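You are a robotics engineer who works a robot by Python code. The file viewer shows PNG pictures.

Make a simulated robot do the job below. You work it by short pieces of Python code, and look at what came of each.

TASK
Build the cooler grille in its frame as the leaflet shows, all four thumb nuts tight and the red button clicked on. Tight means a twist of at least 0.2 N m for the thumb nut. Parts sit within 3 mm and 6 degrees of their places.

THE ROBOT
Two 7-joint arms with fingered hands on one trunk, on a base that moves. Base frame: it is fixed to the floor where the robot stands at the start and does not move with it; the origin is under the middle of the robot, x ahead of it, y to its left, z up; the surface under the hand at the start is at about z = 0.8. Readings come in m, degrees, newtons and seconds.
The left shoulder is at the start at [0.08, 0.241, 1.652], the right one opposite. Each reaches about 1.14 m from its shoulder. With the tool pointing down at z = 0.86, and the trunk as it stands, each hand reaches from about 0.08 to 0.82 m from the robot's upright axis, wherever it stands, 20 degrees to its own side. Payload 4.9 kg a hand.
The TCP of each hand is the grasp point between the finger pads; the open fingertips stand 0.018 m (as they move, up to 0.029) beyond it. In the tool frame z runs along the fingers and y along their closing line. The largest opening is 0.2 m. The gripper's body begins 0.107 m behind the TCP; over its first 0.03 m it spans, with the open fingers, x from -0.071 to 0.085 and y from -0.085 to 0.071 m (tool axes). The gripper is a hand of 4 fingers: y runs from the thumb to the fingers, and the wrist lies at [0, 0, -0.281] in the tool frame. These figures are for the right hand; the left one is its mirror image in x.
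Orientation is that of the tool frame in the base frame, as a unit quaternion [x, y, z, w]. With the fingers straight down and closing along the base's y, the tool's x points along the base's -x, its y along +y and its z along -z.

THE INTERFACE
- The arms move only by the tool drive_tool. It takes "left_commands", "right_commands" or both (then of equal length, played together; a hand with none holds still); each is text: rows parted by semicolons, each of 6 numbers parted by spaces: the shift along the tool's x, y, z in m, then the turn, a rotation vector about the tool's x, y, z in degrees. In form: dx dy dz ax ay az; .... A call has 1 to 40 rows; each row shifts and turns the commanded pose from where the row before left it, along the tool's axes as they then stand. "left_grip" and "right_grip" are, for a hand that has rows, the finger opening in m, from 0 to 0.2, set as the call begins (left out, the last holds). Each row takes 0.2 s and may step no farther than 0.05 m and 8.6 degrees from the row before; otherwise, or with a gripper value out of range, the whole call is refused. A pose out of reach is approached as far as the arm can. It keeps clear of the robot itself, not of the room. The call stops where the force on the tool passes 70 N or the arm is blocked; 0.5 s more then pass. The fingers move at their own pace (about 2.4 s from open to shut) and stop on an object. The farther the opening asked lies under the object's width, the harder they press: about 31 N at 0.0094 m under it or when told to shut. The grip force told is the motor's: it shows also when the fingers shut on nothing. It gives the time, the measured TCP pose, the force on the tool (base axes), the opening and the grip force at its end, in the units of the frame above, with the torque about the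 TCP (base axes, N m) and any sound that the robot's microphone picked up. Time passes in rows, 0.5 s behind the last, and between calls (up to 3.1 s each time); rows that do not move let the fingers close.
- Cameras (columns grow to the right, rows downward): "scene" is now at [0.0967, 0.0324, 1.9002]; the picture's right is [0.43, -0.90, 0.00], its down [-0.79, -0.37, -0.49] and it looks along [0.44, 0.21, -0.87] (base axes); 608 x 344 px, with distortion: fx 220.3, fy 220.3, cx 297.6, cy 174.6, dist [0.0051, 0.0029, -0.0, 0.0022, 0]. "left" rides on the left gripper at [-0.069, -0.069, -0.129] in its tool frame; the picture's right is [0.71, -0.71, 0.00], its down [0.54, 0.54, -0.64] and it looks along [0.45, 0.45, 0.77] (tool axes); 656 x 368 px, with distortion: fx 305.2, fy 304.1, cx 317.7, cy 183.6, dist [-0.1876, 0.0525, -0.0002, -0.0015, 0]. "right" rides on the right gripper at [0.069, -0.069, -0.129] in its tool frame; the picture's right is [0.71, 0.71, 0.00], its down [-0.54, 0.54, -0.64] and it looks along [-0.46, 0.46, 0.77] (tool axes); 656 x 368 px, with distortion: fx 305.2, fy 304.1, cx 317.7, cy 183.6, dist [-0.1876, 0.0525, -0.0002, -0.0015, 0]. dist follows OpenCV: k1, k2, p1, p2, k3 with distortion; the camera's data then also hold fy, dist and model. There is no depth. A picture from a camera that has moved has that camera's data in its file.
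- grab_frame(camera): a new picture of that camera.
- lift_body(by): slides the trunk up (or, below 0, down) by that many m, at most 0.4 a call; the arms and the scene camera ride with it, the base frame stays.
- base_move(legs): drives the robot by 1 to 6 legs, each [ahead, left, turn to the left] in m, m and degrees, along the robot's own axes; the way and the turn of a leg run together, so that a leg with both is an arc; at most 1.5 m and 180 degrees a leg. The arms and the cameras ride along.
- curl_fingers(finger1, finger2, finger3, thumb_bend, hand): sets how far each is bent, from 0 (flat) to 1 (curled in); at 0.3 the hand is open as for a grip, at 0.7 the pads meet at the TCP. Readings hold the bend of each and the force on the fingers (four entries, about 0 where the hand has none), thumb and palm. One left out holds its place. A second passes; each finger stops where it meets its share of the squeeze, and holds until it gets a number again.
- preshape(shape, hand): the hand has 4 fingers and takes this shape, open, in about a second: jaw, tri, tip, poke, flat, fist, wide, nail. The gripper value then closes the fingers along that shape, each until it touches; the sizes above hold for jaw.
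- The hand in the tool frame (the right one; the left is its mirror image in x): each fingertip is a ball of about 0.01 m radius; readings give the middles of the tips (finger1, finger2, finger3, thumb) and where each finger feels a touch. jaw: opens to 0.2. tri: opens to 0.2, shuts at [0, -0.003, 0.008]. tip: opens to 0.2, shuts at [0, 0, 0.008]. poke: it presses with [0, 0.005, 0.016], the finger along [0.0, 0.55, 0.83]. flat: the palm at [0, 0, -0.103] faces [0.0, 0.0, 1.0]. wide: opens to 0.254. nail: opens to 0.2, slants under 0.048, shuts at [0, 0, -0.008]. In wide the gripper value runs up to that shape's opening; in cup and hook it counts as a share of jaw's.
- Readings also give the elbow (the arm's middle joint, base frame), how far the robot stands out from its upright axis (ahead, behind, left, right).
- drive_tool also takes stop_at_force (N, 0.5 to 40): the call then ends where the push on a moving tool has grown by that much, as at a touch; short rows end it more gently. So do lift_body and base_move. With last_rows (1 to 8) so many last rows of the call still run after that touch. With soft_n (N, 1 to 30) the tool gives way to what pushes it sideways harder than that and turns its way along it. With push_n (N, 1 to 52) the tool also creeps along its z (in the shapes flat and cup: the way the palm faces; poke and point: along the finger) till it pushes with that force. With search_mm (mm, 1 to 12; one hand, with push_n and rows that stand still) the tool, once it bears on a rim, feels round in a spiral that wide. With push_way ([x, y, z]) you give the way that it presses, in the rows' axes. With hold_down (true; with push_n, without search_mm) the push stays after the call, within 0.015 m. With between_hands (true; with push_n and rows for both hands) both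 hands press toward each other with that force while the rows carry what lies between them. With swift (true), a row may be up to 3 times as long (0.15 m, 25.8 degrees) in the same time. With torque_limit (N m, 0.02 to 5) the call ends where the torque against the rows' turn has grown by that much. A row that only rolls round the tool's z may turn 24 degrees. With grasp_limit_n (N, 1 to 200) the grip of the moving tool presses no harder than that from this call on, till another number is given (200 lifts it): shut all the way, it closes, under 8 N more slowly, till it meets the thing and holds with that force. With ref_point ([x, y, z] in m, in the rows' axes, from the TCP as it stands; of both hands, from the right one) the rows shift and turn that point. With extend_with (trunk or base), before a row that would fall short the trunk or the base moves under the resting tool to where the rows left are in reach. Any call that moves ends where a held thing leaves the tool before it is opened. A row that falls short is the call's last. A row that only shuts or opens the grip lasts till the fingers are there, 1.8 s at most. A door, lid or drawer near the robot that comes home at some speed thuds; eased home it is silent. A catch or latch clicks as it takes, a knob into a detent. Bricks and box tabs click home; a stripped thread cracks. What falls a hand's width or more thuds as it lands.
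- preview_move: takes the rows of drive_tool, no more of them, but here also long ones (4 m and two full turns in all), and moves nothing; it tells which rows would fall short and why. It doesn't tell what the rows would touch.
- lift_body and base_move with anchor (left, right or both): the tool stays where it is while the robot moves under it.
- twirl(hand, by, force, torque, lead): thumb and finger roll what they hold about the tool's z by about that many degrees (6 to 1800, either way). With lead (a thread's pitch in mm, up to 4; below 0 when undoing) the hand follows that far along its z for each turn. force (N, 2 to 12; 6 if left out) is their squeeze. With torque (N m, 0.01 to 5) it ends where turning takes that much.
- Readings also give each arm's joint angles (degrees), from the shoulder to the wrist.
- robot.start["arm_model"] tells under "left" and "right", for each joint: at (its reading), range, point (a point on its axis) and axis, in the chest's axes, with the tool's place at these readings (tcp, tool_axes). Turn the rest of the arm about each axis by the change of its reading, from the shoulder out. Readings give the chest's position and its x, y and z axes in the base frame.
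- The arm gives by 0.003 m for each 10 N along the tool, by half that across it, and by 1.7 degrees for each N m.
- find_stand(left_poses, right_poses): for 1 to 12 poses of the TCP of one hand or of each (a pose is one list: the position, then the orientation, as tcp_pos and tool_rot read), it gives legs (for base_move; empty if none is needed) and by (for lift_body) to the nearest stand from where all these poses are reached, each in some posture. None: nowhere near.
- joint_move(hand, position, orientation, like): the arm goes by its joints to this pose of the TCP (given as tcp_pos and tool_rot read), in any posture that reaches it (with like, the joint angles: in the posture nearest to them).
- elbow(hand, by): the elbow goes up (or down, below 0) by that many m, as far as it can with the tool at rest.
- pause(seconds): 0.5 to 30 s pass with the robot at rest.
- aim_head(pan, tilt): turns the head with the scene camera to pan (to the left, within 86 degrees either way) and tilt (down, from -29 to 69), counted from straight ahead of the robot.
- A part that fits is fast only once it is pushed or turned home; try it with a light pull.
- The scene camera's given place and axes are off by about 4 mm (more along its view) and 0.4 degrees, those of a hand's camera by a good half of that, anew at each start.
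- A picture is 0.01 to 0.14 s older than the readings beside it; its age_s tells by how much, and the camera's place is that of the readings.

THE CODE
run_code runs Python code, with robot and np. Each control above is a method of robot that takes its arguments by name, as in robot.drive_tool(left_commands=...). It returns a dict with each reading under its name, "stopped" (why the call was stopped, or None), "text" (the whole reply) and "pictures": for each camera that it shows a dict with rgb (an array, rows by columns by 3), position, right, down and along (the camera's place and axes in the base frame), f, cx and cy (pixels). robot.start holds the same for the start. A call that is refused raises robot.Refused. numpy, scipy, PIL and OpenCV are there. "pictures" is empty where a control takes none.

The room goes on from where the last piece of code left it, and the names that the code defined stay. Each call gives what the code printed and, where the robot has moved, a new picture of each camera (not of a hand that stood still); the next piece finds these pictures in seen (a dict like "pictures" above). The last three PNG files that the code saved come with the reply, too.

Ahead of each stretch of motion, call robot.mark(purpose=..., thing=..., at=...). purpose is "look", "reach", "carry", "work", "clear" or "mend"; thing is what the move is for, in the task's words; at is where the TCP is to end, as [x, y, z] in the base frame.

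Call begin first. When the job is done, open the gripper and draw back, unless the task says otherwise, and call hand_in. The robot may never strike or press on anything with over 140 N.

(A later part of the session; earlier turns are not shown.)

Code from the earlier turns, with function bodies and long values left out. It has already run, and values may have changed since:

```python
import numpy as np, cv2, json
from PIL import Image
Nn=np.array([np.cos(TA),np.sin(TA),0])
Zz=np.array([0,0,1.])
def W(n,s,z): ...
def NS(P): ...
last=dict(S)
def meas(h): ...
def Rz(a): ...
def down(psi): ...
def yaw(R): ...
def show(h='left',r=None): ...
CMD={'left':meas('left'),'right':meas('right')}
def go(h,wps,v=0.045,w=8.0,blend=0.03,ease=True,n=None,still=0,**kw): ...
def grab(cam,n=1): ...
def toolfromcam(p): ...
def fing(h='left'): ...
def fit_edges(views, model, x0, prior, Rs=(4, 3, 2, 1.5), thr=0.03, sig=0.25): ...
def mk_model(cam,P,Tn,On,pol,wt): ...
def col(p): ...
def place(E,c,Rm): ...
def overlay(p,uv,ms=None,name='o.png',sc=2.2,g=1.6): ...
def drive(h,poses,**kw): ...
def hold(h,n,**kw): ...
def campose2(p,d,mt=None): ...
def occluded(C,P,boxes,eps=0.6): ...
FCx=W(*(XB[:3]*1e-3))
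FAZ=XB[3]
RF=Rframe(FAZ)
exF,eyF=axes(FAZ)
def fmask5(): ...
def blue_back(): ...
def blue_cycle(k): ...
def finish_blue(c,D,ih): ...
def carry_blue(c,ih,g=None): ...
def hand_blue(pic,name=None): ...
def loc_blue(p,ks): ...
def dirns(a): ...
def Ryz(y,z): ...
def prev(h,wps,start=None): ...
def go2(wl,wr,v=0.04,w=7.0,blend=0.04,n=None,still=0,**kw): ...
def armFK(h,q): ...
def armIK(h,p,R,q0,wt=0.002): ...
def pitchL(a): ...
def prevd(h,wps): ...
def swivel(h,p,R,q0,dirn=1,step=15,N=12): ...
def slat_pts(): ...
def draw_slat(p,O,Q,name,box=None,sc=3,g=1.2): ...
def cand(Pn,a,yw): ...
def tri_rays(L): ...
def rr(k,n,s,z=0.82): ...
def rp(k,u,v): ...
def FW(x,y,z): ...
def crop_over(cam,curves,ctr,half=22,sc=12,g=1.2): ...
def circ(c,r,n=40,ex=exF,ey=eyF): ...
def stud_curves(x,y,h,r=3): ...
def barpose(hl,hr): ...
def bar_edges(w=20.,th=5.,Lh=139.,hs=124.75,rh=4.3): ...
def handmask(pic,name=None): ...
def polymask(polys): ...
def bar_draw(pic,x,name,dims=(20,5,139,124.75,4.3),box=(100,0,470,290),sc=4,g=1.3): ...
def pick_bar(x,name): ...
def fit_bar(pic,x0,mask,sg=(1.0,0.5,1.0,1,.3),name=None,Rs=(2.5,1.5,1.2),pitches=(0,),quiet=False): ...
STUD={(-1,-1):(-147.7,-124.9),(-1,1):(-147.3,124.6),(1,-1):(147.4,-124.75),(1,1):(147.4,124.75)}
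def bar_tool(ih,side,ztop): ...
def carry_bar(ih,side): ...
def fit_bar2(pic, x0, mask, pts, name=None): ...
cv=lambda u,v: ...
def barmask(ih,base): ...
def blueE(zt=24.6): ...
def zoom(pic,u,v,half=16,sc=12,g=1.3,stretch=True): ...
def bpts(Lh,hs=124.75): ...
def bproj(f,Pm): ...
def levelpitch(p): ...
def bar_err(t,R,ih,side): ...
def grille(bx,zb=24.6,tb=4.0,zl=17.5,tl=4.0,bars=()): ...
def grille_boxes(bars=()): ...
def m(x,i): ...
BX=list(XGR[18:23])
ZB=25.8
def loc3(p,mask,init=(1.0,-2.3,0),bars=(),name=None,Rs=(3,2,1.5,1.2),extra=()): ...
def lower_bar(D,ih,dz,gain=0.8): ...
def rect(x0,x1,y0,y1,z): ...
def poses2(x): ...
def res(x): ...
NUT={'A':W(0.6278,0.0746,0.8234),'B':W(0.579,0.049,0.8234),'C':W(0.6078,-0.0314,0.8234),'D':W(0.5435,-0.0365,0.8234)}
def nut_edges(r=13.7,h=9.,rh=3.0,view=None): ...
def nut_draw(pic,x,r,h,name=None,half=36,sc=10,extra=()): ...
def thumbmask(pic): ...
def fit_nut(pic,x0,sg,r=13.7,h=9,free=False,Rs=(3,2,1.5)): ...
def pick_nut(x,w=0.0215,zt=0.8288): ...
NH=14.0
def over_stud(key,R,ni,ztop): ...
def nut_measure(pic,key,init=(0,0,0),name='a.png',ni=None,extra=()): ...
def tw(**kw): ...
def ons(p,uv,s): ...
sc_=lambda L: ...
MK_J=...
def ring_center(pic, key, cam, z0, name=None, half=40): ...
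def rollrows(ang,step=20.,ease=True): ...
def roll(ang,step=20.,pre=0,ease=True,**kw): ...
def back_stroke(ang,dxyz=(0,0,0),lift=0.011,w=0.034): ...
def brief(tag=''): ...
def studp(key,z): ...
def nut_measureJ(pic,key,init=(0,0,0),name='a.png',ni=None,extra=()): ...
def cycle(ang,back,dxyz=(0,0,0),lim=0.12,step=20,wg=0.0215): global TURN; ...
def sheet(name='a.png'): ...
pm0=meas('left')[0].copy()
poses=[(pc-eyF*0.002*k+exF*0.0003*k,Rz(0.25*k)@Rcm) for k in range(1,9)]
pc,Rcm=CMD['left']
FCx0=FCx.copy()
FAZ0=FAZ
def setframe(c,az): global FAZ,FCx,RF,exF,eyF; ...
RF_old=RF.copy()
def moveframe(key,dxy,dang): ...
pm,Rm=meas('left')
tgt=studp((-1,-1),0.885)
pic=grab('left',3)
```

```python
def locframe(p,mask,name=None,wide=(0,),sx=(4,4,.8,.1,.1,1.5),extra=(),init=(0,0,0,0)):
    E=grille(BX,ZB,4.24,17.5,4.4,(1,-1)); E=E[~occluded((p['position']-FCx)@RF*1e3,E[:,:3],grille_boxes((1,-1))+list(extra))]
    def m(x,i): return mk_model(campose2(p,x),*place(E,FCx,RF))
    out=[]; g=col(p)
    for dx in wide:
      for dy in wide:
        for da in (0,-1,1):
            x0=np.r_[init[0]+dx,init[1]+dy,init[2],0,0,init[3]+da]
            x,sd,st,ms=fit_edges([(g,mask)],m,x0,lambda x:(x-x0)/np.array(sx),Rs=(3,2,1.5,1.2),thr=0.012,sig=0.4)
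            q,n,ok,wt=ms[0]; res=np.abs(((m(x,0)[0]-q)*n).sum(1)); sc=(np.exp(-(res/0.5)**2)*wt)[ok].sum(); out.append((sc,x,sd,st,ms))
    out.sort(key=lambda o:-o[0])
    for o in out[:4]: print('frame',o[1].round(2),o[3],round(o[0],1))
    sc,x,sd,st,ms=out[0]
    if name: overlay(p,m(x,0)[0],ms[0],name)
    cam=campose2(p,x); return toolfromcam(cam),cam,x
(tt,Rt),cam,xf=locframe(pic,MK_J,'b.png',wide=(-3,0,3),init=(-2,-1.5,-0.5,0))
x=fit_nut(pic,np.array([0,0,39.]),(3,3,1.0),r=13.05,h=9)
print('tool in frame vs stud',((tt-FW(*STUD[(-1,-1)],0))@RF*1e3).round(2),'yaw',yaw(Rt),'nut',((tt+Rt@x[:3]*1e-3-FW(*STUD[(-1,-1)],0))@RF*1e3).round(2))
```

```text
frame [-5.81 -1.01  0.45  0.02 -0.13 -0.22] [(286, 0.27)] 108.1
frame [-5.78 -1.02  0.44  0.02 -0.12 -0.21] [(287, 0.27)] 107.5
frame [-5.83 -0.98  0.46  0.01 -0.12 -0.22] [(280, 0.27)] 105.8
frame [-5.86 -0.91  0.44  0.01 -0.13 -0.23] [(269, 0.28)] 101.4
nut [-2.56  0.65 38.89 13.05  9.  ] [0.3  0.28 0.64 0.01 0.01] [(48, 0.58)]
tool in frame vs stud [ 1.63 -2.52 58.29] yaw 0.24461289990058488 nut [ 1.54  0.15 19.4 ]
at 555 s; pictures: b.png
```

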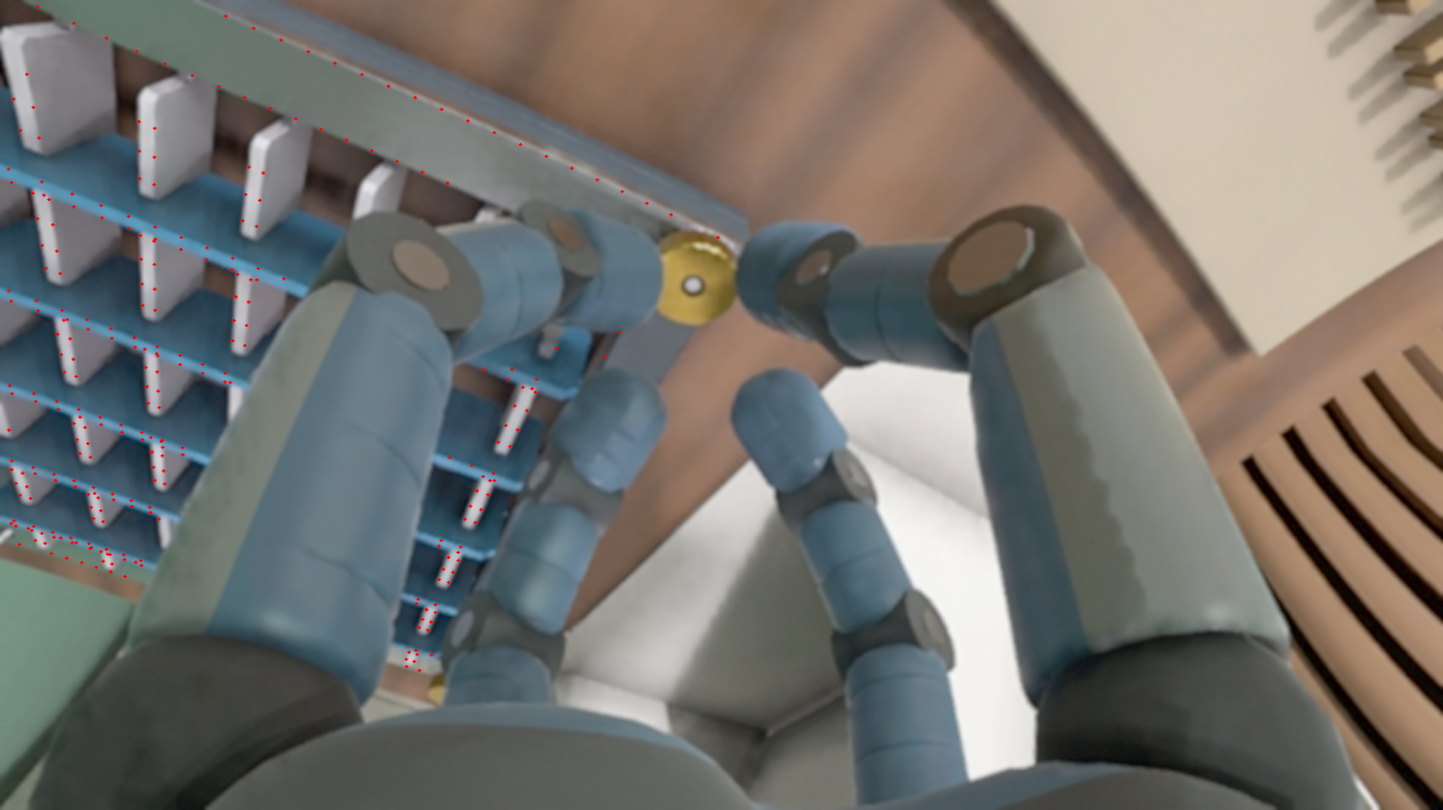

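```python
pc,Rcm=CMD['left']; pm=meas('left')[0]
dv=Rcm@np.array([x[0]+1.0,x[1]-0.5,0])*1e-3; dz=pm[2]-0.8495
r=go('left',[(pc+dv-Zz*0.012,Rcm),(pc+dv-Zz*dz,Rcm)],v=0.005,blend=0.003,ease=False,stop_at_force=3); brief('down')
assert not r['stopped'] and meas('left')[0][2]<0.851
r=hold('left',4,left_grip=0.018,grasp_limit_n=22); brief('grip'); fing()
pm0=meas('left')[0].copy()
robot.mark(purpose='work',thing='frame (draw it away from the wall)',at=(pm0-Nn*0.036).round(4).tolist())
pc,Rcm=CMD['left']
poses=[(pc-Nn*0.002*k,Rz(-0.35*k)@Rcm) for k in range(1,11)]
r=drive('left',poses,stop_at_force=20); brief('pull'); fing()
print('moved',((meas('left')[0]-pm0)@RF*1e3).round(1),'dF',((np.array(last['left_ft_force']))@RF).round(1),last['left_torque'])
```

```text
down t 556.3 p [0.6599 0.6825 0.8504] yaw 0 F [-0.2, 0.2, 0.0] Tz -0.01 ff [0.0, 0.0, 0.1, 0.0, 0.0, 0.0] elb [0.38 0.59 1.17] j7 87.1  
grip t 558.2 p [0.6606 0.684  0.8504] yaw 0 F [-1.6, -0.9, -1.8] Tz -0.1 ff [14.6, 15.3, 14.9, 0.0, 15.7, 0.0] elb [0.38 0.59 1.17] j7 86.9  
w 0.0238 g 19.0 bend [0.67, 0.67, 0.67, 0.65] ff [14.6, 15.3, 14.9, 0.0, 15.7, 0.0] tips [[-0.0189, -0.0009, 0.0078], [0.0004, 0.0192, 0.0066], [0.019, -0.0003, 0.0077], [0.0004, -0.0186, 0.007]] {'left_touch': [[-0.0118, -0.0007, 0.0069], [0.0012, 0.011, 0.0077], [0.0125, -0.0009, 0.0068], [-0.0002, -0.0125, 0.0066]]}
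pull t 560.7 p [0.6428 0.6816 0.8474] yaw -4 F [6.3, 4.4, -4.4] Tz -0.08 ff [17.8, 17.7, 14.5, 0.1, 13.4, 0.0] elb [0.37 0.61 1.17] j7 86.1  
w 0.024 g 20.1 bend [0.67, 0.67, 0.67, 0.65] ff [17.8, 17.7, 14.5, 0.1, 13.4, 0.0] tips [[-0.0195, -0.0003, 0.0068], [-0.0009, 0.0187, 0.0067], [0.0176, 0.0005, 0.0064], [0.0002, -0.0175, 0.0061]] {'left_touch': [[-0.0125, 0.001, 0.0072], [0.0005, 0.0127, 0.0075], [0.0118, -0.0008, 0.0054], [-0.0011, -0.0122, 0.0057]]}
moved [  3.  -17.7  -3. ] dF [ 2.3  7.3 -4.4] [0.02, -0.04, -0.08]
at 561 s; pictures: scene, left
```

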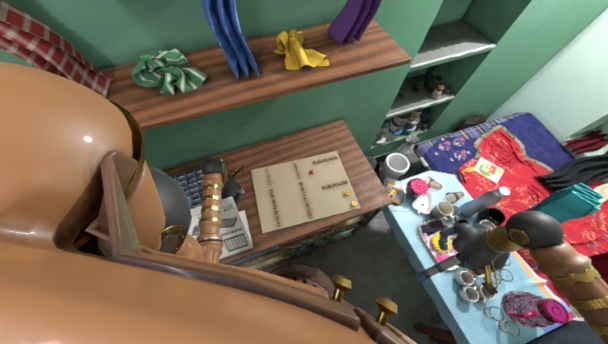

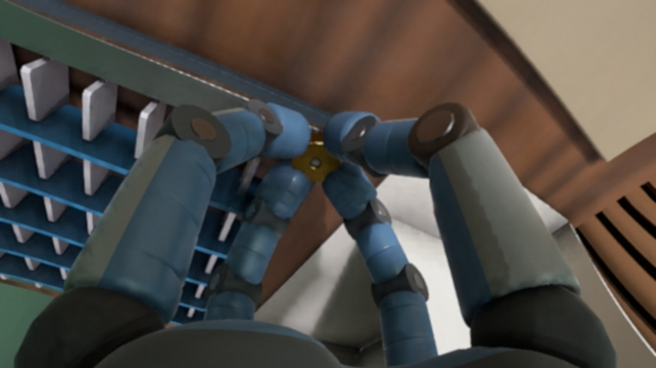

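```python
pc,Rcm=CMD['left']
poses=[(pc-Nn*0.002*k,Rz(-0.6*k)@Rcm) for k in range(1,10)]
r=drive('left',poses,stop_at_force=9); brief('pull'); fing()
print('moved',((meas('left')[0]-pm0)@RF*1e3).round(1),'dF',((np.array(last['left_ft_force']))@RF).round(1),last['left_torque'],NS(meas('left')[0]),meas('left')[1][:,2])
```

```text
pull t 563.2 p [0.6262 0.6786 0.8496] yaw -9 F [6.3, 5.6, -2.8] Tz -0.05 ff [16.7, 17.7, 13.5, 0.0, 11.9, 0.0] elb [0.35 0.62 1.17] j7 83.4  
w 0.0232 g 18.4 bend [0.67, 0.66, 0.67, 0.65] ff [16.7, 17.7, 13.5, 0.0, 11.9, 0.0] tips [[-0.0201, 0.0007, 0.0072], [0.0001, 0.0208, 0.0069], [0.0178, 0.0001, 0.0064], [0.0002, -0.0175, 0.0061]] {'left_touch': [[-0.013, 0.001, 0.0071], [0.0014, 0.0125, 0.0076], [0.0129, 0.0002, 0.0076], [-0.0004, -0.0115, 0.0071]]}
moved [  5.  -34.5  -0.8] dF [ 3.5  7.7 -2.8] [0.07, -0.05, -0.05] [0.75823248 0.52697998 0.8496    ] [ 0.00873752  0.00936363 -0.99991799]
at 563 s; pictures: scene, left
```

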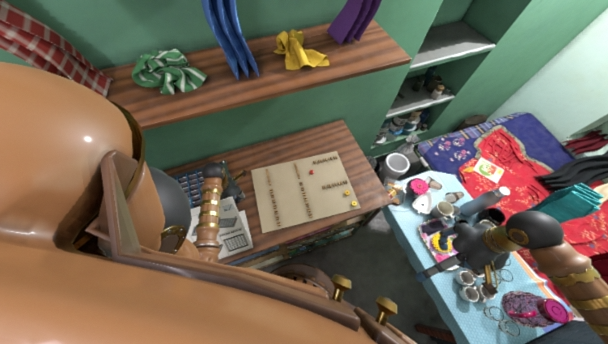

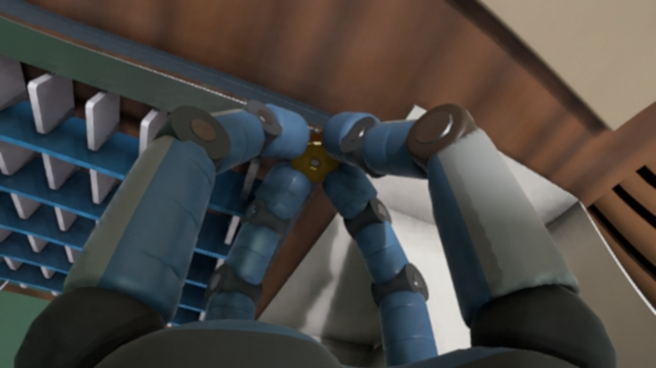

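```python
robot.mark(purpose='clear',thing='frame',at=(meas('left')[0]+Zz*0.04).round(4).tolist())
pc,Rcm=CMD['left']
r=go('left',[(pc+np.array([0.0025,0.0025,0]),Rcm)],v=0.004,ease=False); brief('relaxed')
pm1=meas('left')[0].copy()
pc,Rcm=CMD['left']
r=drive('left',[(pc,Rcm),(pc+Zz*0.001,Rcm),(pc+Zz*0.006,Rcm),(pc+Zz*0.018,Rcm),(pc+Zz*0.034+Nn*0.003,Rcm),(pc+Zz*0.042+Nn*0.006,Rcm)],left_grip=0.036,grasp_limit_n=200); brief('up'); fing()
pic=grab('left',3)
FCx1,FAZ1=FCx.copy(),FAZ+0.22
setframe(FCx1,FAZ1); moveframe((-1,-1),(pm1-pm0)[:2],-4.3)
(tt,Rt),cam,xf=locframe(pic,MK_J,'b.png',wide=(-3,0,3),init=(-5,-1,0,0))
```

```text
relaxed t 563.8 p [0.6266 0.6791 0.8496] yaw -9 F [2.2, 0.8, -2.1] Tz -0.07 ff [14.9, 14.7, 13.3, 0.1, 12.9, 0.0] elb [0.35 0.62 1.18] j7 83.5  
up t 567.1 p [0.6325 0.6785 0.8912] yaw -9 F [0.6, 0.0, -0.6] Tz -0.02 ff [0.1, 0.0, 0.0, 0.1, 0.0, 0.0] elb [0.36 0.62 1.17] j7 83.0  
w 0.036 g 0.0 bend [0.63, 0.63, 0.63, 0.63] ff [0.1, 0.0, 0.0, 0.1, 0.0, 0.0] tips [[-0.0268, -0.0003, 0.008], [0.0001, 0.0281, 0.0081], [0.0269, 0.0001, 0.0083], [-0.0004, -0.0271, 0.0087]] {}
frame [-5.64 -2.16  0.69 -0.07 -0.12  0.25] [(281, 0.25)] 112.3
frame [-5.65 -2.15  0.69 -0.07 -0.12  0.24] [(283, 0.25)] 112.2
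frame [-5.63 -2.17  0.7  -0.06 -0.11  0.25] [(283, 0.25)] 112.0
frame [-5.63 -2.14  0.66 -0.06 -0.11  0.25] [(283, 0.26)] 111.3
at 567 s; pictures: scene, left, b.png
```

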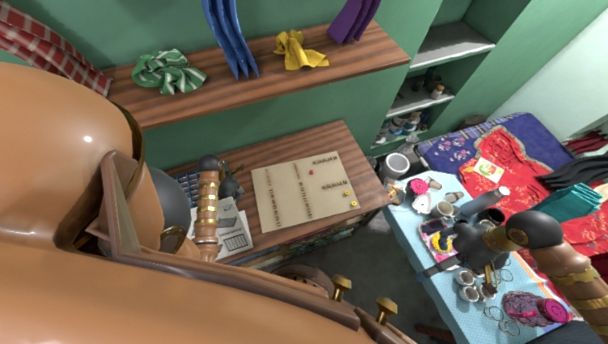

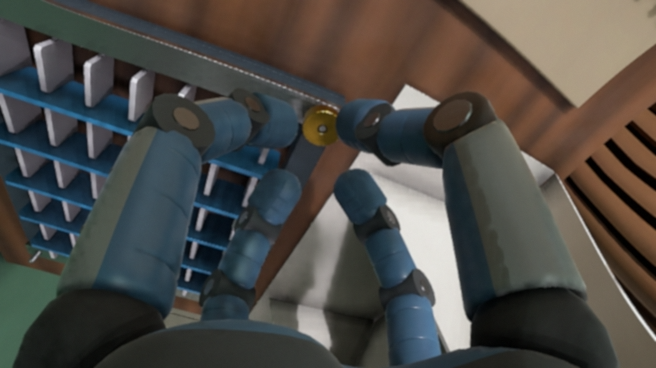

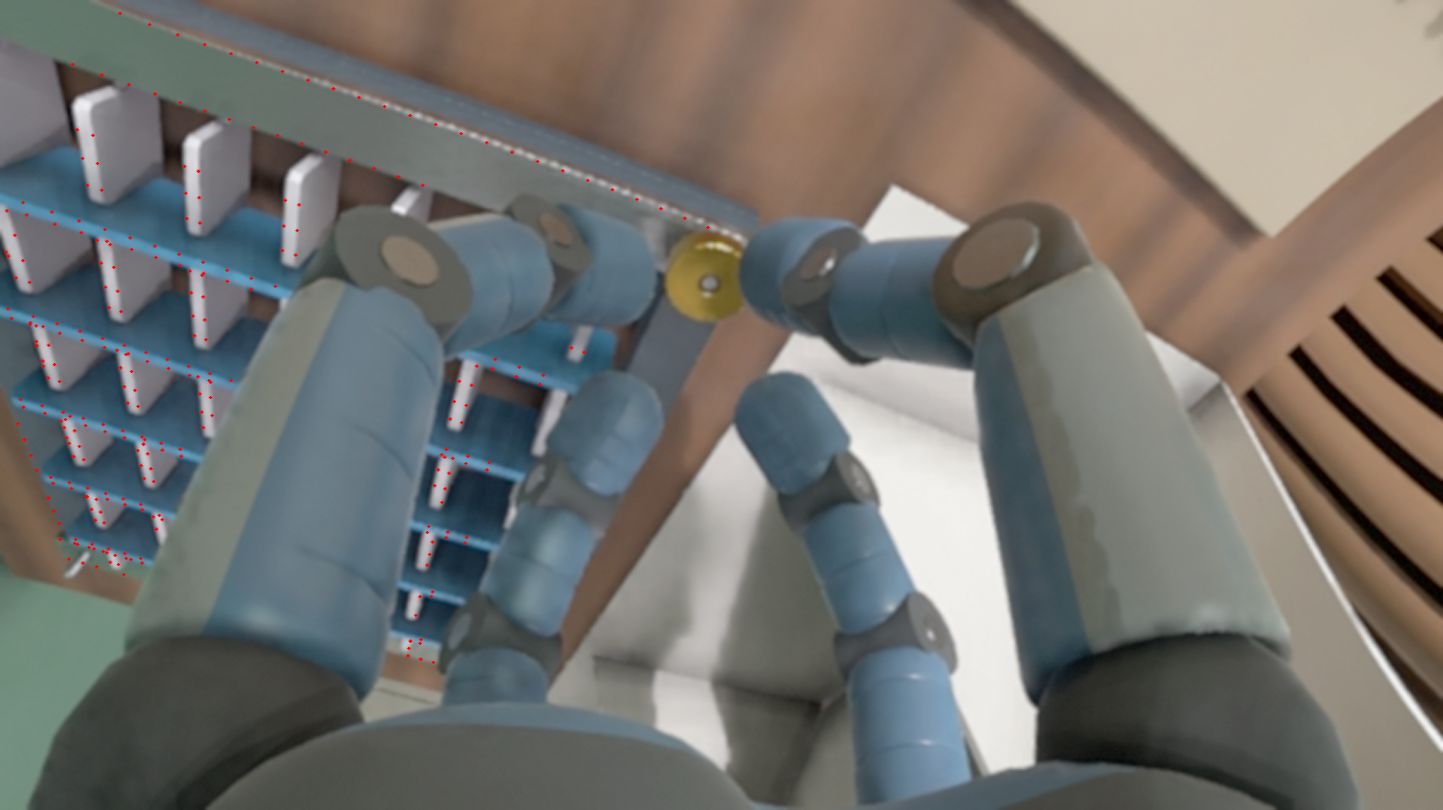

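```python
moveframe((-1,-1),(0,0),-0.25)
print('centre moved',((FCx-FCx0)*1e3).round(1),np.linalg.norm(FCx-FCx0),'az',FAZ,[ (k,NS(studp(k,0.85)).round(4)) for k in STUD])
print(NUT)
pm,Rm=meas('left'); CMD['left']=(pm,Rm)
hov=NUT['C'].copy(); hov[2]=0.86
wps=[(W(0.775,0.36,0.905),down(-25)),(W(0.66,0.08,0.895),down(-55)),(hov,down(-62))]
print(prevd('left',wps))
```

```text
centre moved [-36.1 -11.    0. ] 0.03776374155684683 az 12.874433381816953 [((-1, -1), array([0.7566, 0.5263, 0.85  ])), ((-1, 1), array([1.0061, 0.5283, 0.85  ])), ((1, -1), array([0.7548, 0.8214, 0.85  ])), ((1, 1), array([1.0043, 0.823 , 0.85  ]))]
{'A': array([0.59360451, 0.21177918, 0.82340004]), 'B': array([0.55280027, 0.17417317, 0.82340185]), 'C': array([0.60018892, 0.1008963 , 0.8234    ]), 'D': array([0.53851693, 0.08200013, 0.8234    ])}
(15, 'every row is in reach')
at 567 s; pictures: scene
```

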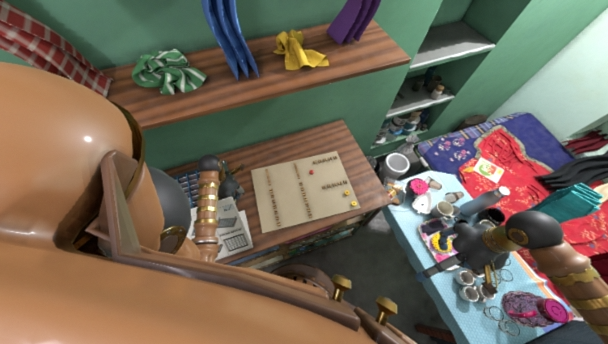

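```python
robot.mark(purpose='reach',thing='thumb nut 3',at=[0.6002,0.1009,0.829])
r=go('left',wps,blend=0.06,left_grip=0.038); show()
pic=grab('left',3)
t_,R_=toolfromcam(pic); x0=(NUT['C']-t_)@R_*1e3; print(x0)
XN=fit_nut(pic,x0,(3,3,0.7),r=13.05,h=9); XN=fit_nut(pic,XN[:3]*[1,1,0]+[0,0,x0[2]],(3,3,0.7),r=13.05,h=9)
_=nut_draw(pic,XN,13.05,9,'a.png')
```

```text
left t 570.5 stop None p [0.5983 0.0997 0.8615] ns [ 0.6057 -0.0322  0.8615] yaw -62.2 z [-0.002  0.001 -1.   ] F [0.2, 0.5, -0.2] T [-0.08, 0.01, -0.02] w 0.0387 g 0.1 j [-34.6, 18.2, 15.3, 70.6, -4.6, -88.2, 81.0] elb [0.44  0.352 1.197]
[-1.42205986  1.47232004 38.78894408]
nut [-1.73  2.56 39.22 13.05  9.  ] [0.31 0.27 0.66 0.01 0.01] [(31, 0.63)]
nut [-1.79  4.74 38.25 13.05  9.  ] [0.29 0.29 0.62 0.01 0.01] [(36, 0.59)]
at 571 s; pictures: scene, left, a.png
```

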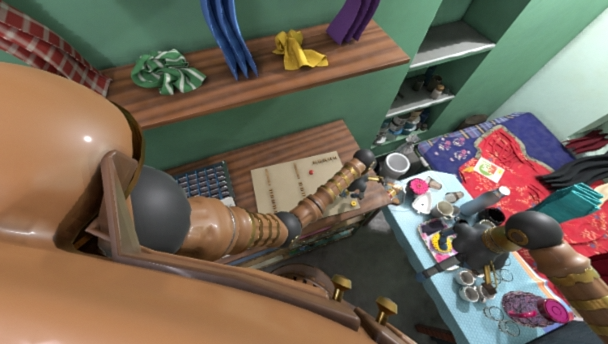

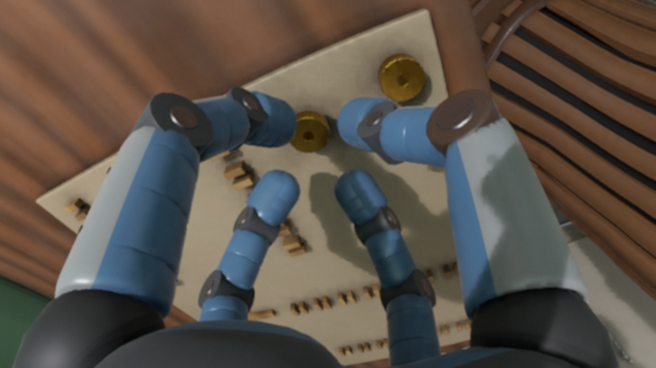

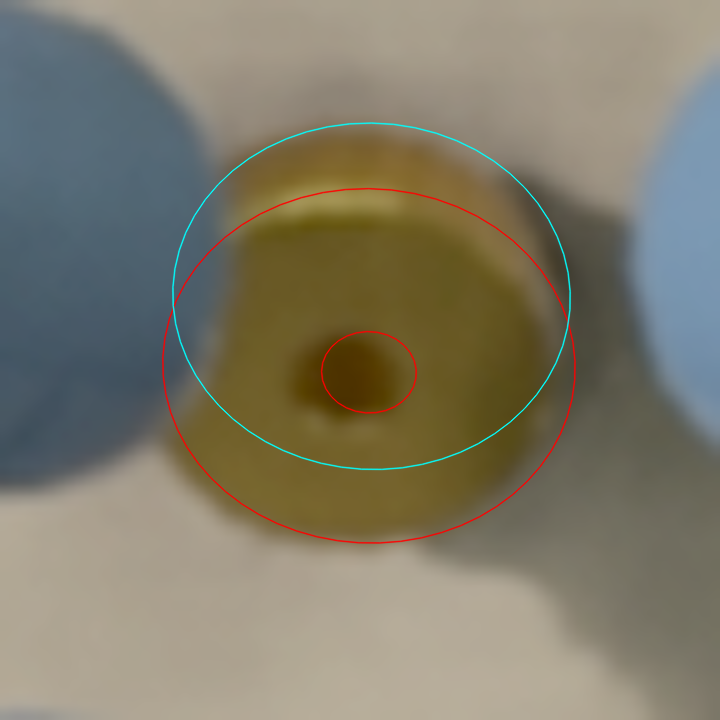

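```python
XN=fit_nut(pic,np.array([-2.7,6.1,38.6]),(2,2,0.7),r=13.05,h=9,Rs=(2,1.5,1.2))
_=nut_draw(pic,XN,13.05,9,'a.png')
assert np.linalg.norm(XN[:2]-[-2.7,6.1])<1.3
pick_nut(XN+np.array([-0.6,-0.4,0,0,0]),w=0.021); brief('grip')
```

```text
nut [-2.44  6.4  38.82 13.05  9.  ] [0.24 0.25 0.51 0.01 0.01] [(51, 0.18)]
left t 573.0 stop None p [0.6056 0.1034 0.8291] ns [ 0.6136 -0.0301  0.8291] yaw -62.1 z [-0.001 -0.002 -1.   ] F [0.6, 1.1, -0.6] T [0.0, 0.0, 0.0] w 0.0387 g 0.1 j [-33.5, 19.3, 15.4, 64.6, -4.9, -83.1, 80.3] elb [0.446 0.343 1.202]
left t 574.7 stop None p [0.6061 0.1031 0.8292] ns [ 0.614  -0.0305  0.8292] yaw -62.1 z [-0.001 -0.002 -1.   ] F [0.1, 0.3, 0.2] T [0.03, -0.03, 0.06] w 0.0235 g 5.1 j [-33.4, 19.3, 15.4, 64.5, -5.0, -83.0, 80.2] elb [0.443 0.341 1.201]
w 0.0235 g 5.1 bend [0.66, 0.66, 0.66, 0.65] ff [3.2, 3.7, 3.7, 0.0, 3.5, 0.0] tips [[-0.0203, 0.0, 0.007], [-0.0004, 0.0202, 0.008], [0.0205, 0.0, 0.0086], [0.0003, -0.0205, 0.0074]] {'left_touch': [[-0.0127, -0.0007, 0.0066], [0.0003, 0.0122, 0.008], [0.0127, 0.0007, 0.0075], [0.0002, -0.0121, 0.0066]]}
grip t 574.7 p [0.6061 0.1031 0.8292] yaw -62 F [0.1, 0.3, 0.2] Tz 0.06 ff [3.2, 3.7, 3.7, 0.0, 3.5, 0.0] elb [0.44 0.34 1.2 ] j7 80.2
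at 575 s; pictures: scene, left, a.png
```

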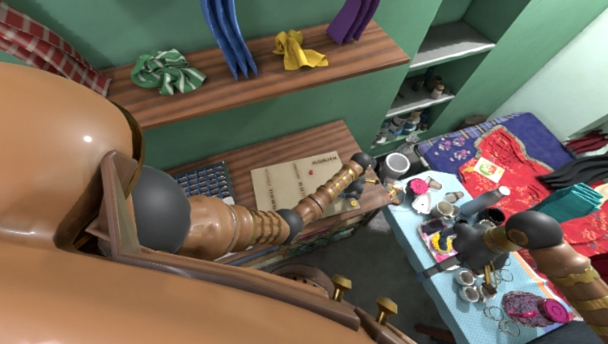

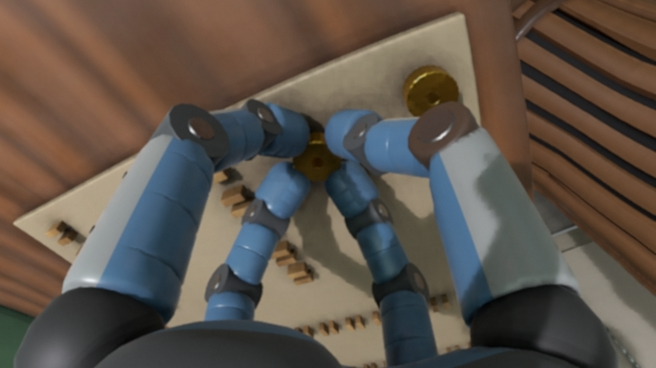

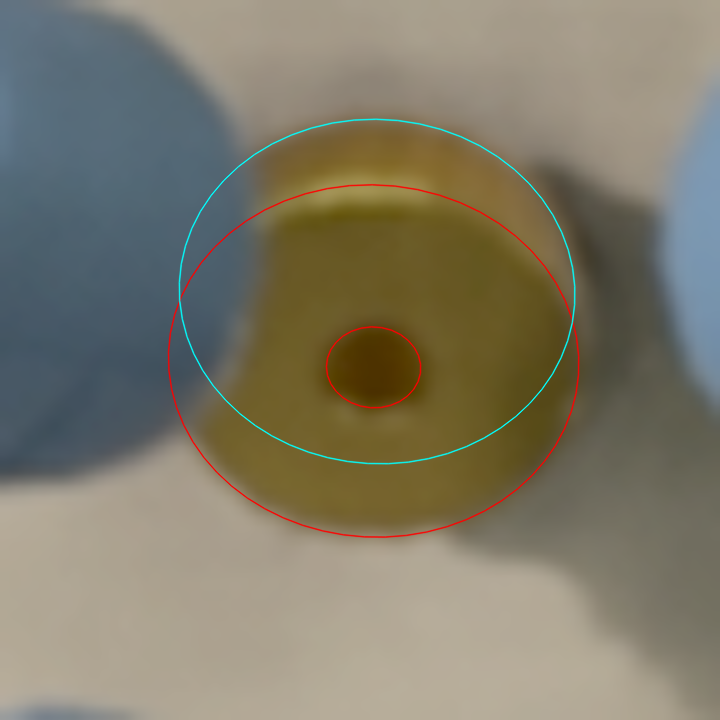

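```python
tgt=studp((-1,1),0.882)
robot.mark(purpose='carry',thing='thumb nut 3',at=tgt.round(4).tolist())
pm,Rm=meas('left'); CMD['left']=(pm,CMD['left'][1])
wps=[(pm+Zz*0.055,CMD['left'][1]),(W(0.85,0.33,0.91),down(-72)),(tgt-Nn*0.028+Zz*0.004,down(-77))]
print(prevd('left',wps))
r=go('left',wps,blend=0.05); show(); fing()
assert not r['stopped']
pm,Rm=meas('left'); pc,Rcm=CMD['left']
r=go('left',[(pc+tgt-pm,Rcm)],v=0.005,ease=False,stop_at_force=4); show()
pic=grab('left',3)
```

```text
(18, 'every row is in reach')
left t 579.0 stop None p [0.8407 0.7281 0.8851] ns [0.9784 0.5289 0.8851] yaw -76.9 z [ 0.002 -0.004 -1.   ] F [0.7, 1.0, -0.5] T [0.02, -0.01, 0.02] w 0.0239 g 6.0 j [16.9, 19.4, 41.0, 76.4, -12.3, -91.1, -10.6] elb [0.566 0.459 1.2  ]
w 0.0239 g 6.0 bend [0.66, 0.66, 0.66, 0.65] ff [3.2, 3.0, 3.2, 0.0, 3.3, 0.0] tips [[-0.0203, 0.0, 0.007], [0.0001, 0.0203, 0.0069], [0.0197, -0.0011, 0.0072], [0.0003, -0.0205, 0.0074]] {'left_touch': [[-0.0123, 0.0003, 0.0072], [-0.0004, 0.0122, 0.0068], [0.0119, -0.0008, 0.0073], [0.0006, -0.0124, 0.0072]]}
left t 581.2 stop None p [0.8664 0.7325 0.8829] ns [1.0044 0.5276 0.8829] yaw -76.9 z [ 0.002 -0.001 -1.   ] F [0.5, -0.3, -0.2] T [0.0, 0.02, 0.03] w 0.0234 g 5.5 j [19.9, 23.6, 40.3, 70.3, -14.7, -88.6, -11.5] elb [0.596 0.454 1.215]
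at 581 s; pictures: scene, left
```

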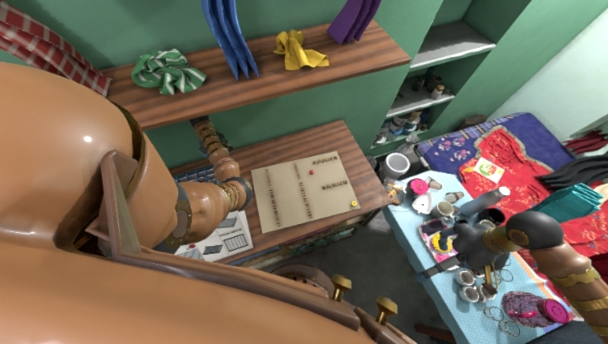

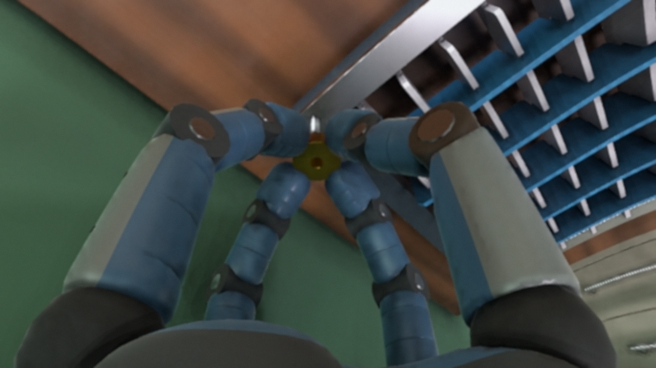

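```python
def nut_measureW(pic,key,init=(-4,-1.5,0,0),name='a.png',ni=(-0.6,1.0,4.6),wide=(-3,0,3)):
    (t,R),cam,xf=locframe(pic,MK_J,'b.png',wide=wide,init=init,sx=(3,3,.8,.1,.1,.3))
    x=fit_nut(pic,np.array(ni),(1.5,1.5,0.5),r=13.05,h=9,Rs=(2.5,1.5,1.2))
    c=t+R@x[:3]*1e-3; e=(c-FCx)@RF*1e3-np.r_[STUD[key],20+NH]; print('nut - stud (x left, y back, gap)',e.round(2),'tilt',np.degrees(R[:2,2]).round(2))
    Cs=[(circ(FW(*STUD[key],z),0.003),(255,255,0)) for z in (5.5,20)]+[(np.array([FW(STUD[key][0]+a*10,STUD[key][1]+b*13.6,5.5) for a,b in ((1,1),(1,-1),(-1,-1),(-1,1),(1,1))]),(255,0,255))]
    Cs+=[(circ(c,0.01305),(255,0,0)),(circ(c,0.003),(255,0,0)),(circ(c-Zz*0.009,0.01305),(0,255,255))]
    Image.fromarray(crop_over(cam,Cs,c-Zz*0.022,48,11,1.7)).save(name)
    return e,x,t,R,cam,xf
e,xn,tt,Rt,cam,xf=nut_measureW(pic,(-1,1))
```

```text
frame [-3.93 -0.79  0.15 -0.17 -0.    0.01] [(244, 0.26)] 89.2
frame [-3.96 -0.82  0.1  -0.13 -0.    0.  ] [(238, 0.27)] 88.0
frame [-3.97 -0.7   0.06 -0.13 -0.01  0.02] [(234, 0.28)] 87.2
frame [-3.97 -0.7   0.06 -0.12 -0.01  0.03] [(235, 0.28)] 86.9
nut [-1.23 -0.27  4.83 13.05  9.  ] [0.25 0.29 0.45 0.01 0.01] [(21, 0.21)]
nut - stud (x left, y back, gap) [ 0.09 -1.91 18.68] tilt [ 0.01 -0.11]
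at 581 s; pictures: b.png, a.png
```

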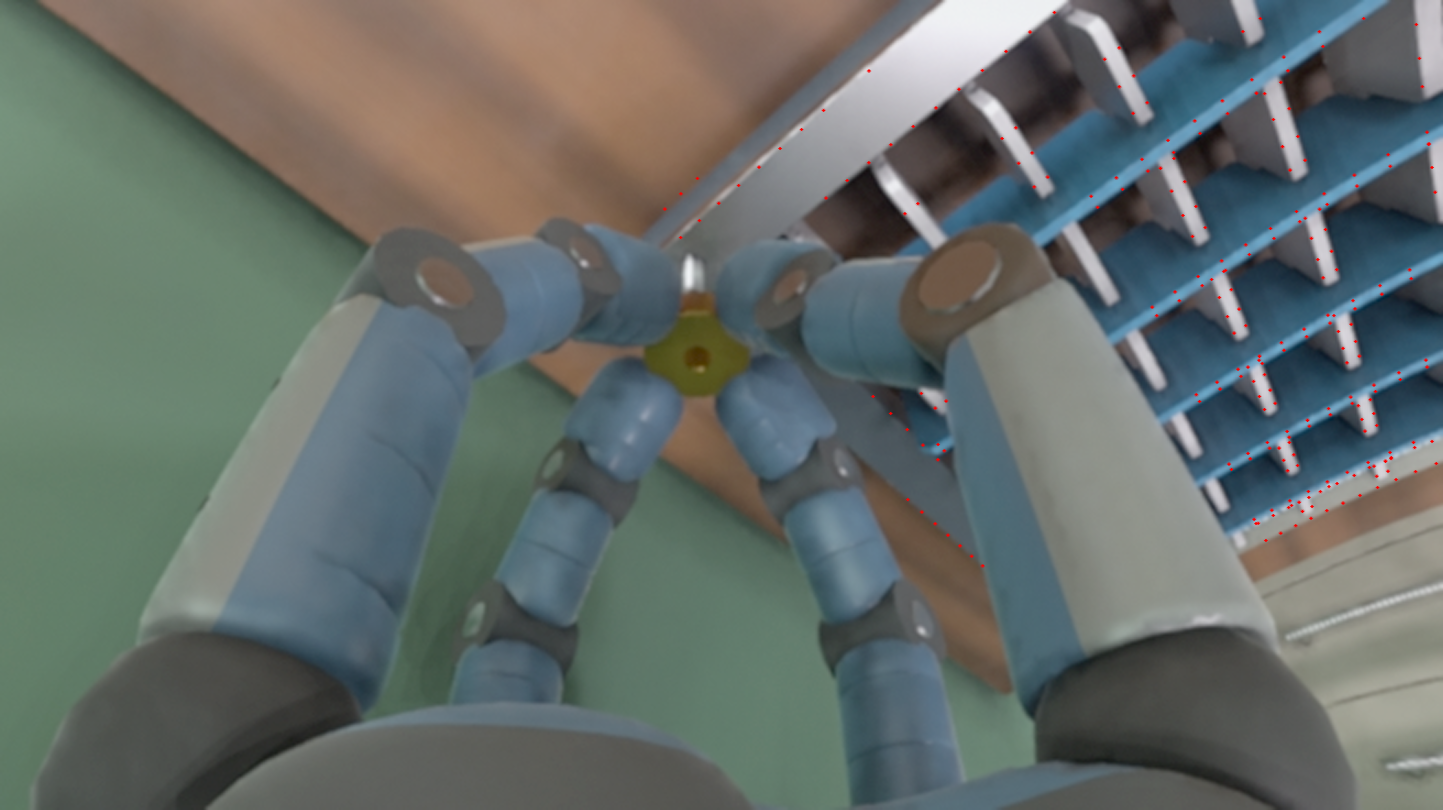

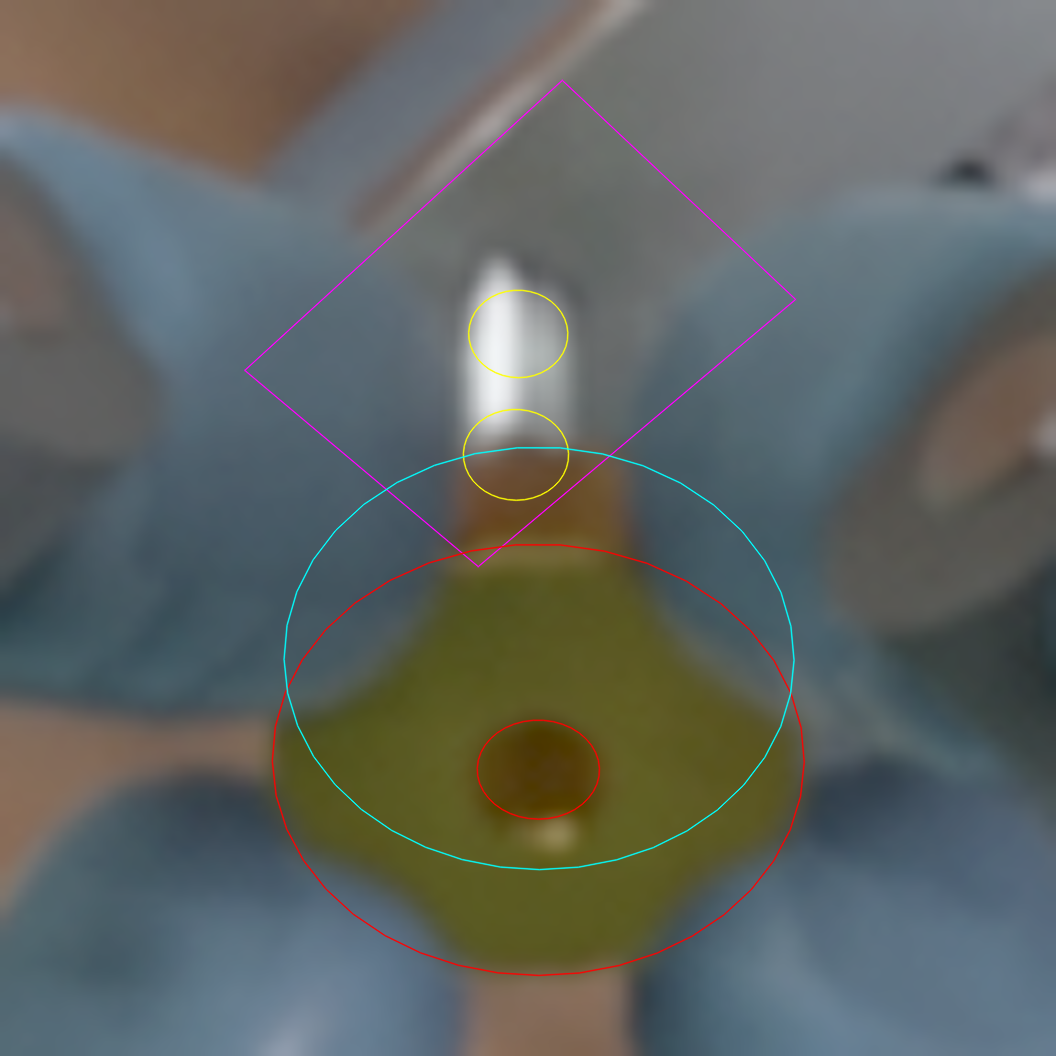

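```python
pc,Rcm=CMD['left']; dv=(-0.3*exF+1.7*eyF)*1e-3
robot.mark(purpose='carry',thing='thumb nut 3',at=(meas('left')[0]+dv-Zz*0.031).round(4).tolist())
r=go('left',[(pc+dv-Zz*0.008,Rcm),(pc+dv-Zz*0.033,Rcm)],v=0.004,blend=0.003,ease=False,stop_at_force=2.5); show(); fing()
pic=grab('left',3)
e,xn,tt,Rt,cam,xf=nut_measureW(pic,(-1,1),init=(-4,-0.8,0,0),ni=xn[:3],wide=(0,))
```

```text
left t 583.1 stop stopped in row 7 (left hand): the force on the tool changed by as much as was asked; the commanded pose now lies on the row's line, as far along as the tool got p [0.868  0.7326 0.8624] ns [1.006  0.5274 0.8624] yaw -76.9 z [ 0.002 -0.001 -1.   ] F [-1.2, 2.4, -0.3] T [0.06, 0.02, -0.03] w 0.0229 g 6.3 j [20.8, 24.2, 40.1, 66.6, -15.1, -85.5, -11.3] elb [0.6   0.46  1.216]
w 0.0229 g 6.3 bend [0.67, 0.66, 0.66, 0.66] ff [4.0, 4.4, 5.0, 0.0, 4.2, 0.1] tips [[-0.0203, 0.0, 0.007], [-0.0008, 0.0199, 0.0077], [0.0198, -0.0011, 0.0072], [-0.0004, -0.0196, 0.0067]] {'left_touch': [[-0.0126, 0.0009, 0.007], [-0.0009, 0.0126, 0.0085], [0.0126, -0.0005, 0.0085], [0.0006, -0.0123, 0.0071]]}
frame [-2.91 -1.69 -0.16 -0.16 -0.07  0.02] [(223, 0.27)] 87.2
frame [-3.71  2.53  0.09 -0.38 -0.03  0.06] [(153, 0.27)] 55.2
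frame [-2.08 -0.59  0.27 -0.35  0.31  1.11] [(157, 0.4)] 45.1
nut [-0.76  0.27  4.99 13.05  9.  ] [0.29 0.29 0.46 0.01 0.01] [(19, 0.31)]
nut - stud (x left, y back, gap) [ 0.17  0.3  -1.99] tilt [-0.04 -0.03]
at 583 s; pictures: scene, left, b.png, a.png
```

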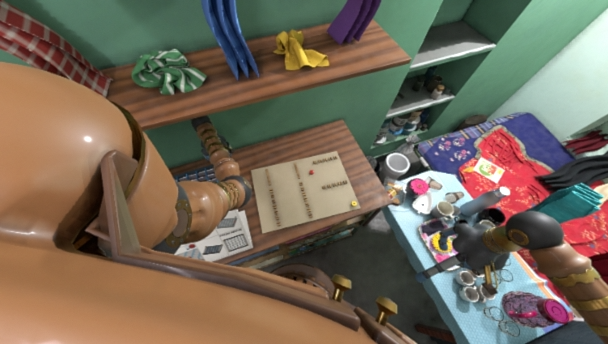

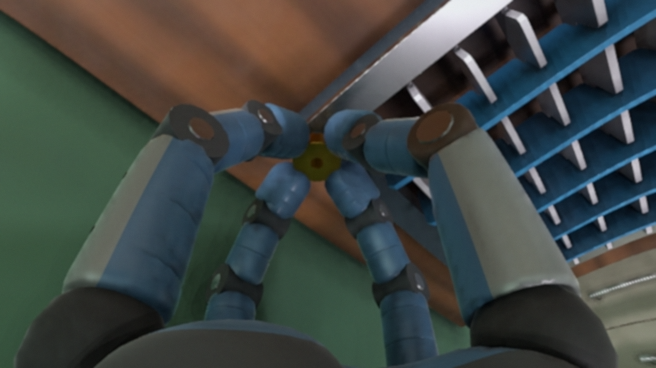

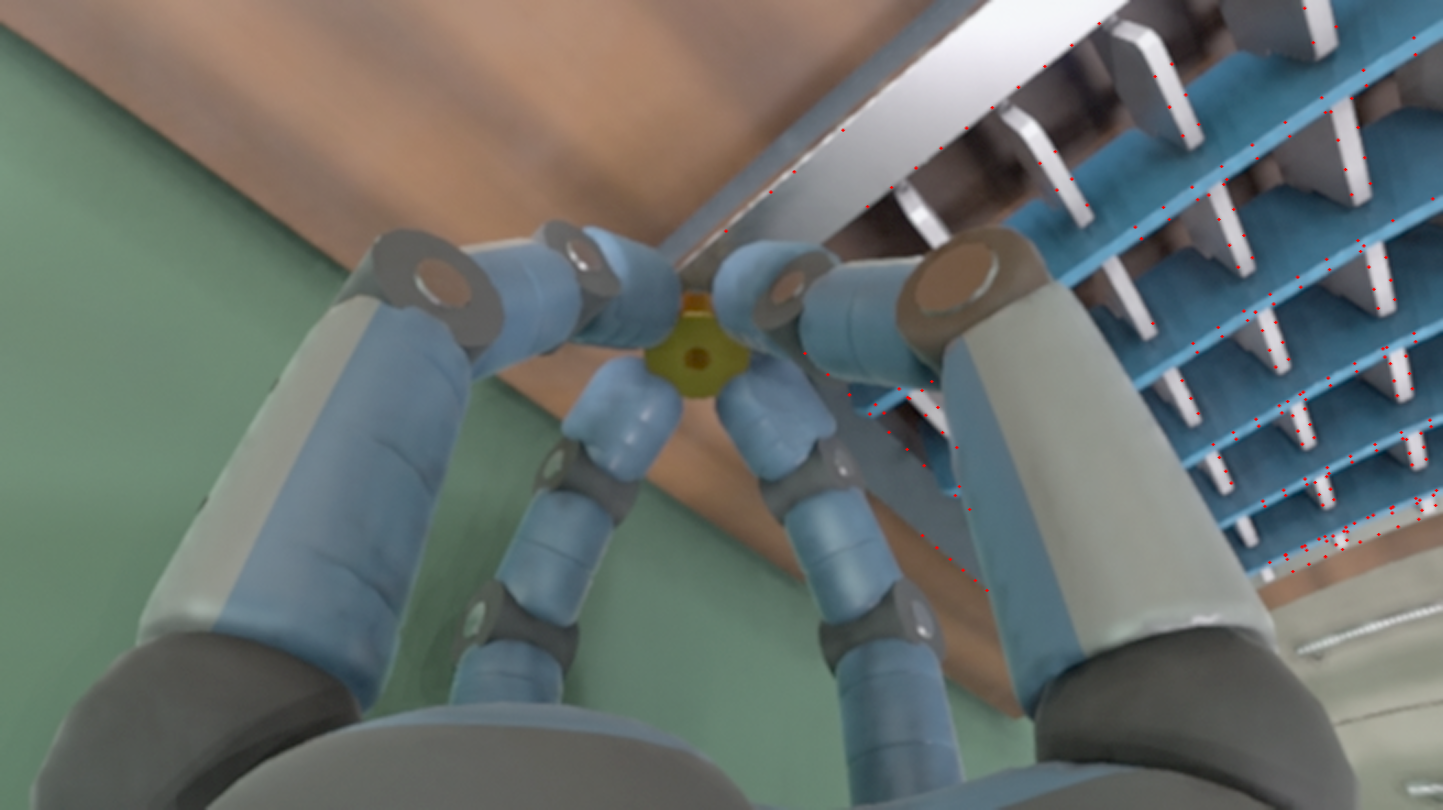

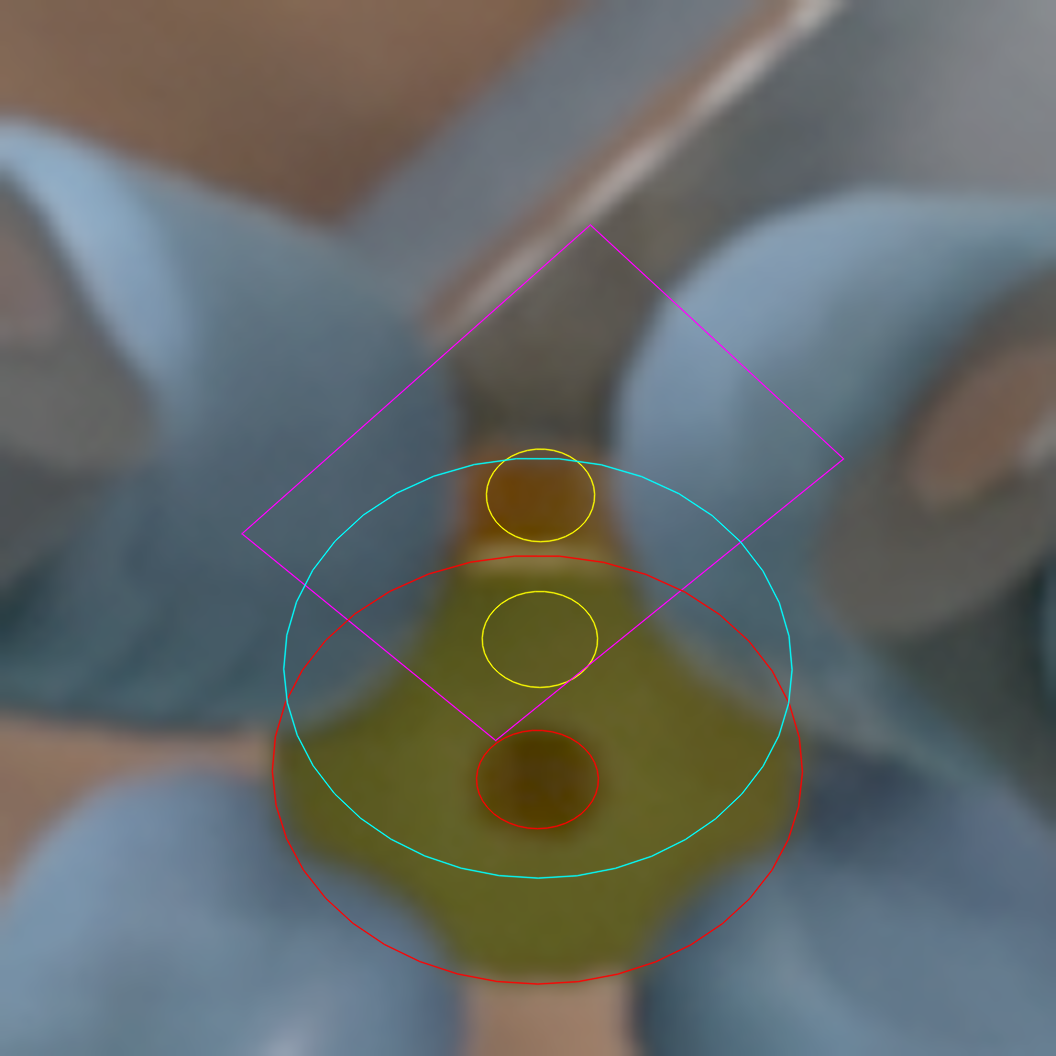

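```python
pc,Rcm=CMD['left']; dv=np.array([-0.0005,0.0009,0]); dz=meas('left')[0][2]-0.8505
r=go('left',[(pc+dv-Zz*0.002,Rcm),(pc+dv-Zz*dz,Rcm)],v=0.003,blend=0.001,ease=False,stop_at_force=4); show(); fing()
Image.fromarray(np.array(zoom(grab('left',2),317,158,30,8))).save('a.png')
```

```text
left t 585.0 stop stopped in row 5 (left hand): the force on the tool changed by as much as was asked; the commanded pose now lies on the row's line, as far along as the tool got p [0.8683 0.7342 0.8524] ns [1.0066 0.5289 0.8524] yaw -76.9 z [ 0.004 -0.001 -1.   ] F [1.5, 1.9, -0.7] T [-0.03, 0.0, -0.02] w 0.0237 g 10.4 j [21.4, 24.4, 40.0, 64.9, -15.2, -84.0, -11.4] elb [0.602 0.458 1.216]
w 0.0237 g 10.4 bend [0.67, 0.66, 0.67, 0.65] ff [7.4, 8.6, 7.6, 0.1, 7.4, 0.0] tips [[-0.0181, 0.0001, 0.0064], [0.0005, 0.0199, 0.008], [0.0183, -0.0002, 0.0067], [-0.0004, -0.0196, 0.0067]] {'left_touch': [[-0.0123, 0.0004, 0.0062], [-0.0002, 0.0131, 0.0069], [0.0121, -0.0006, 0.0071], [0.0002, -0.0113, 0.0068]]}
at 585 s; pictures: scene, left, a.png
```

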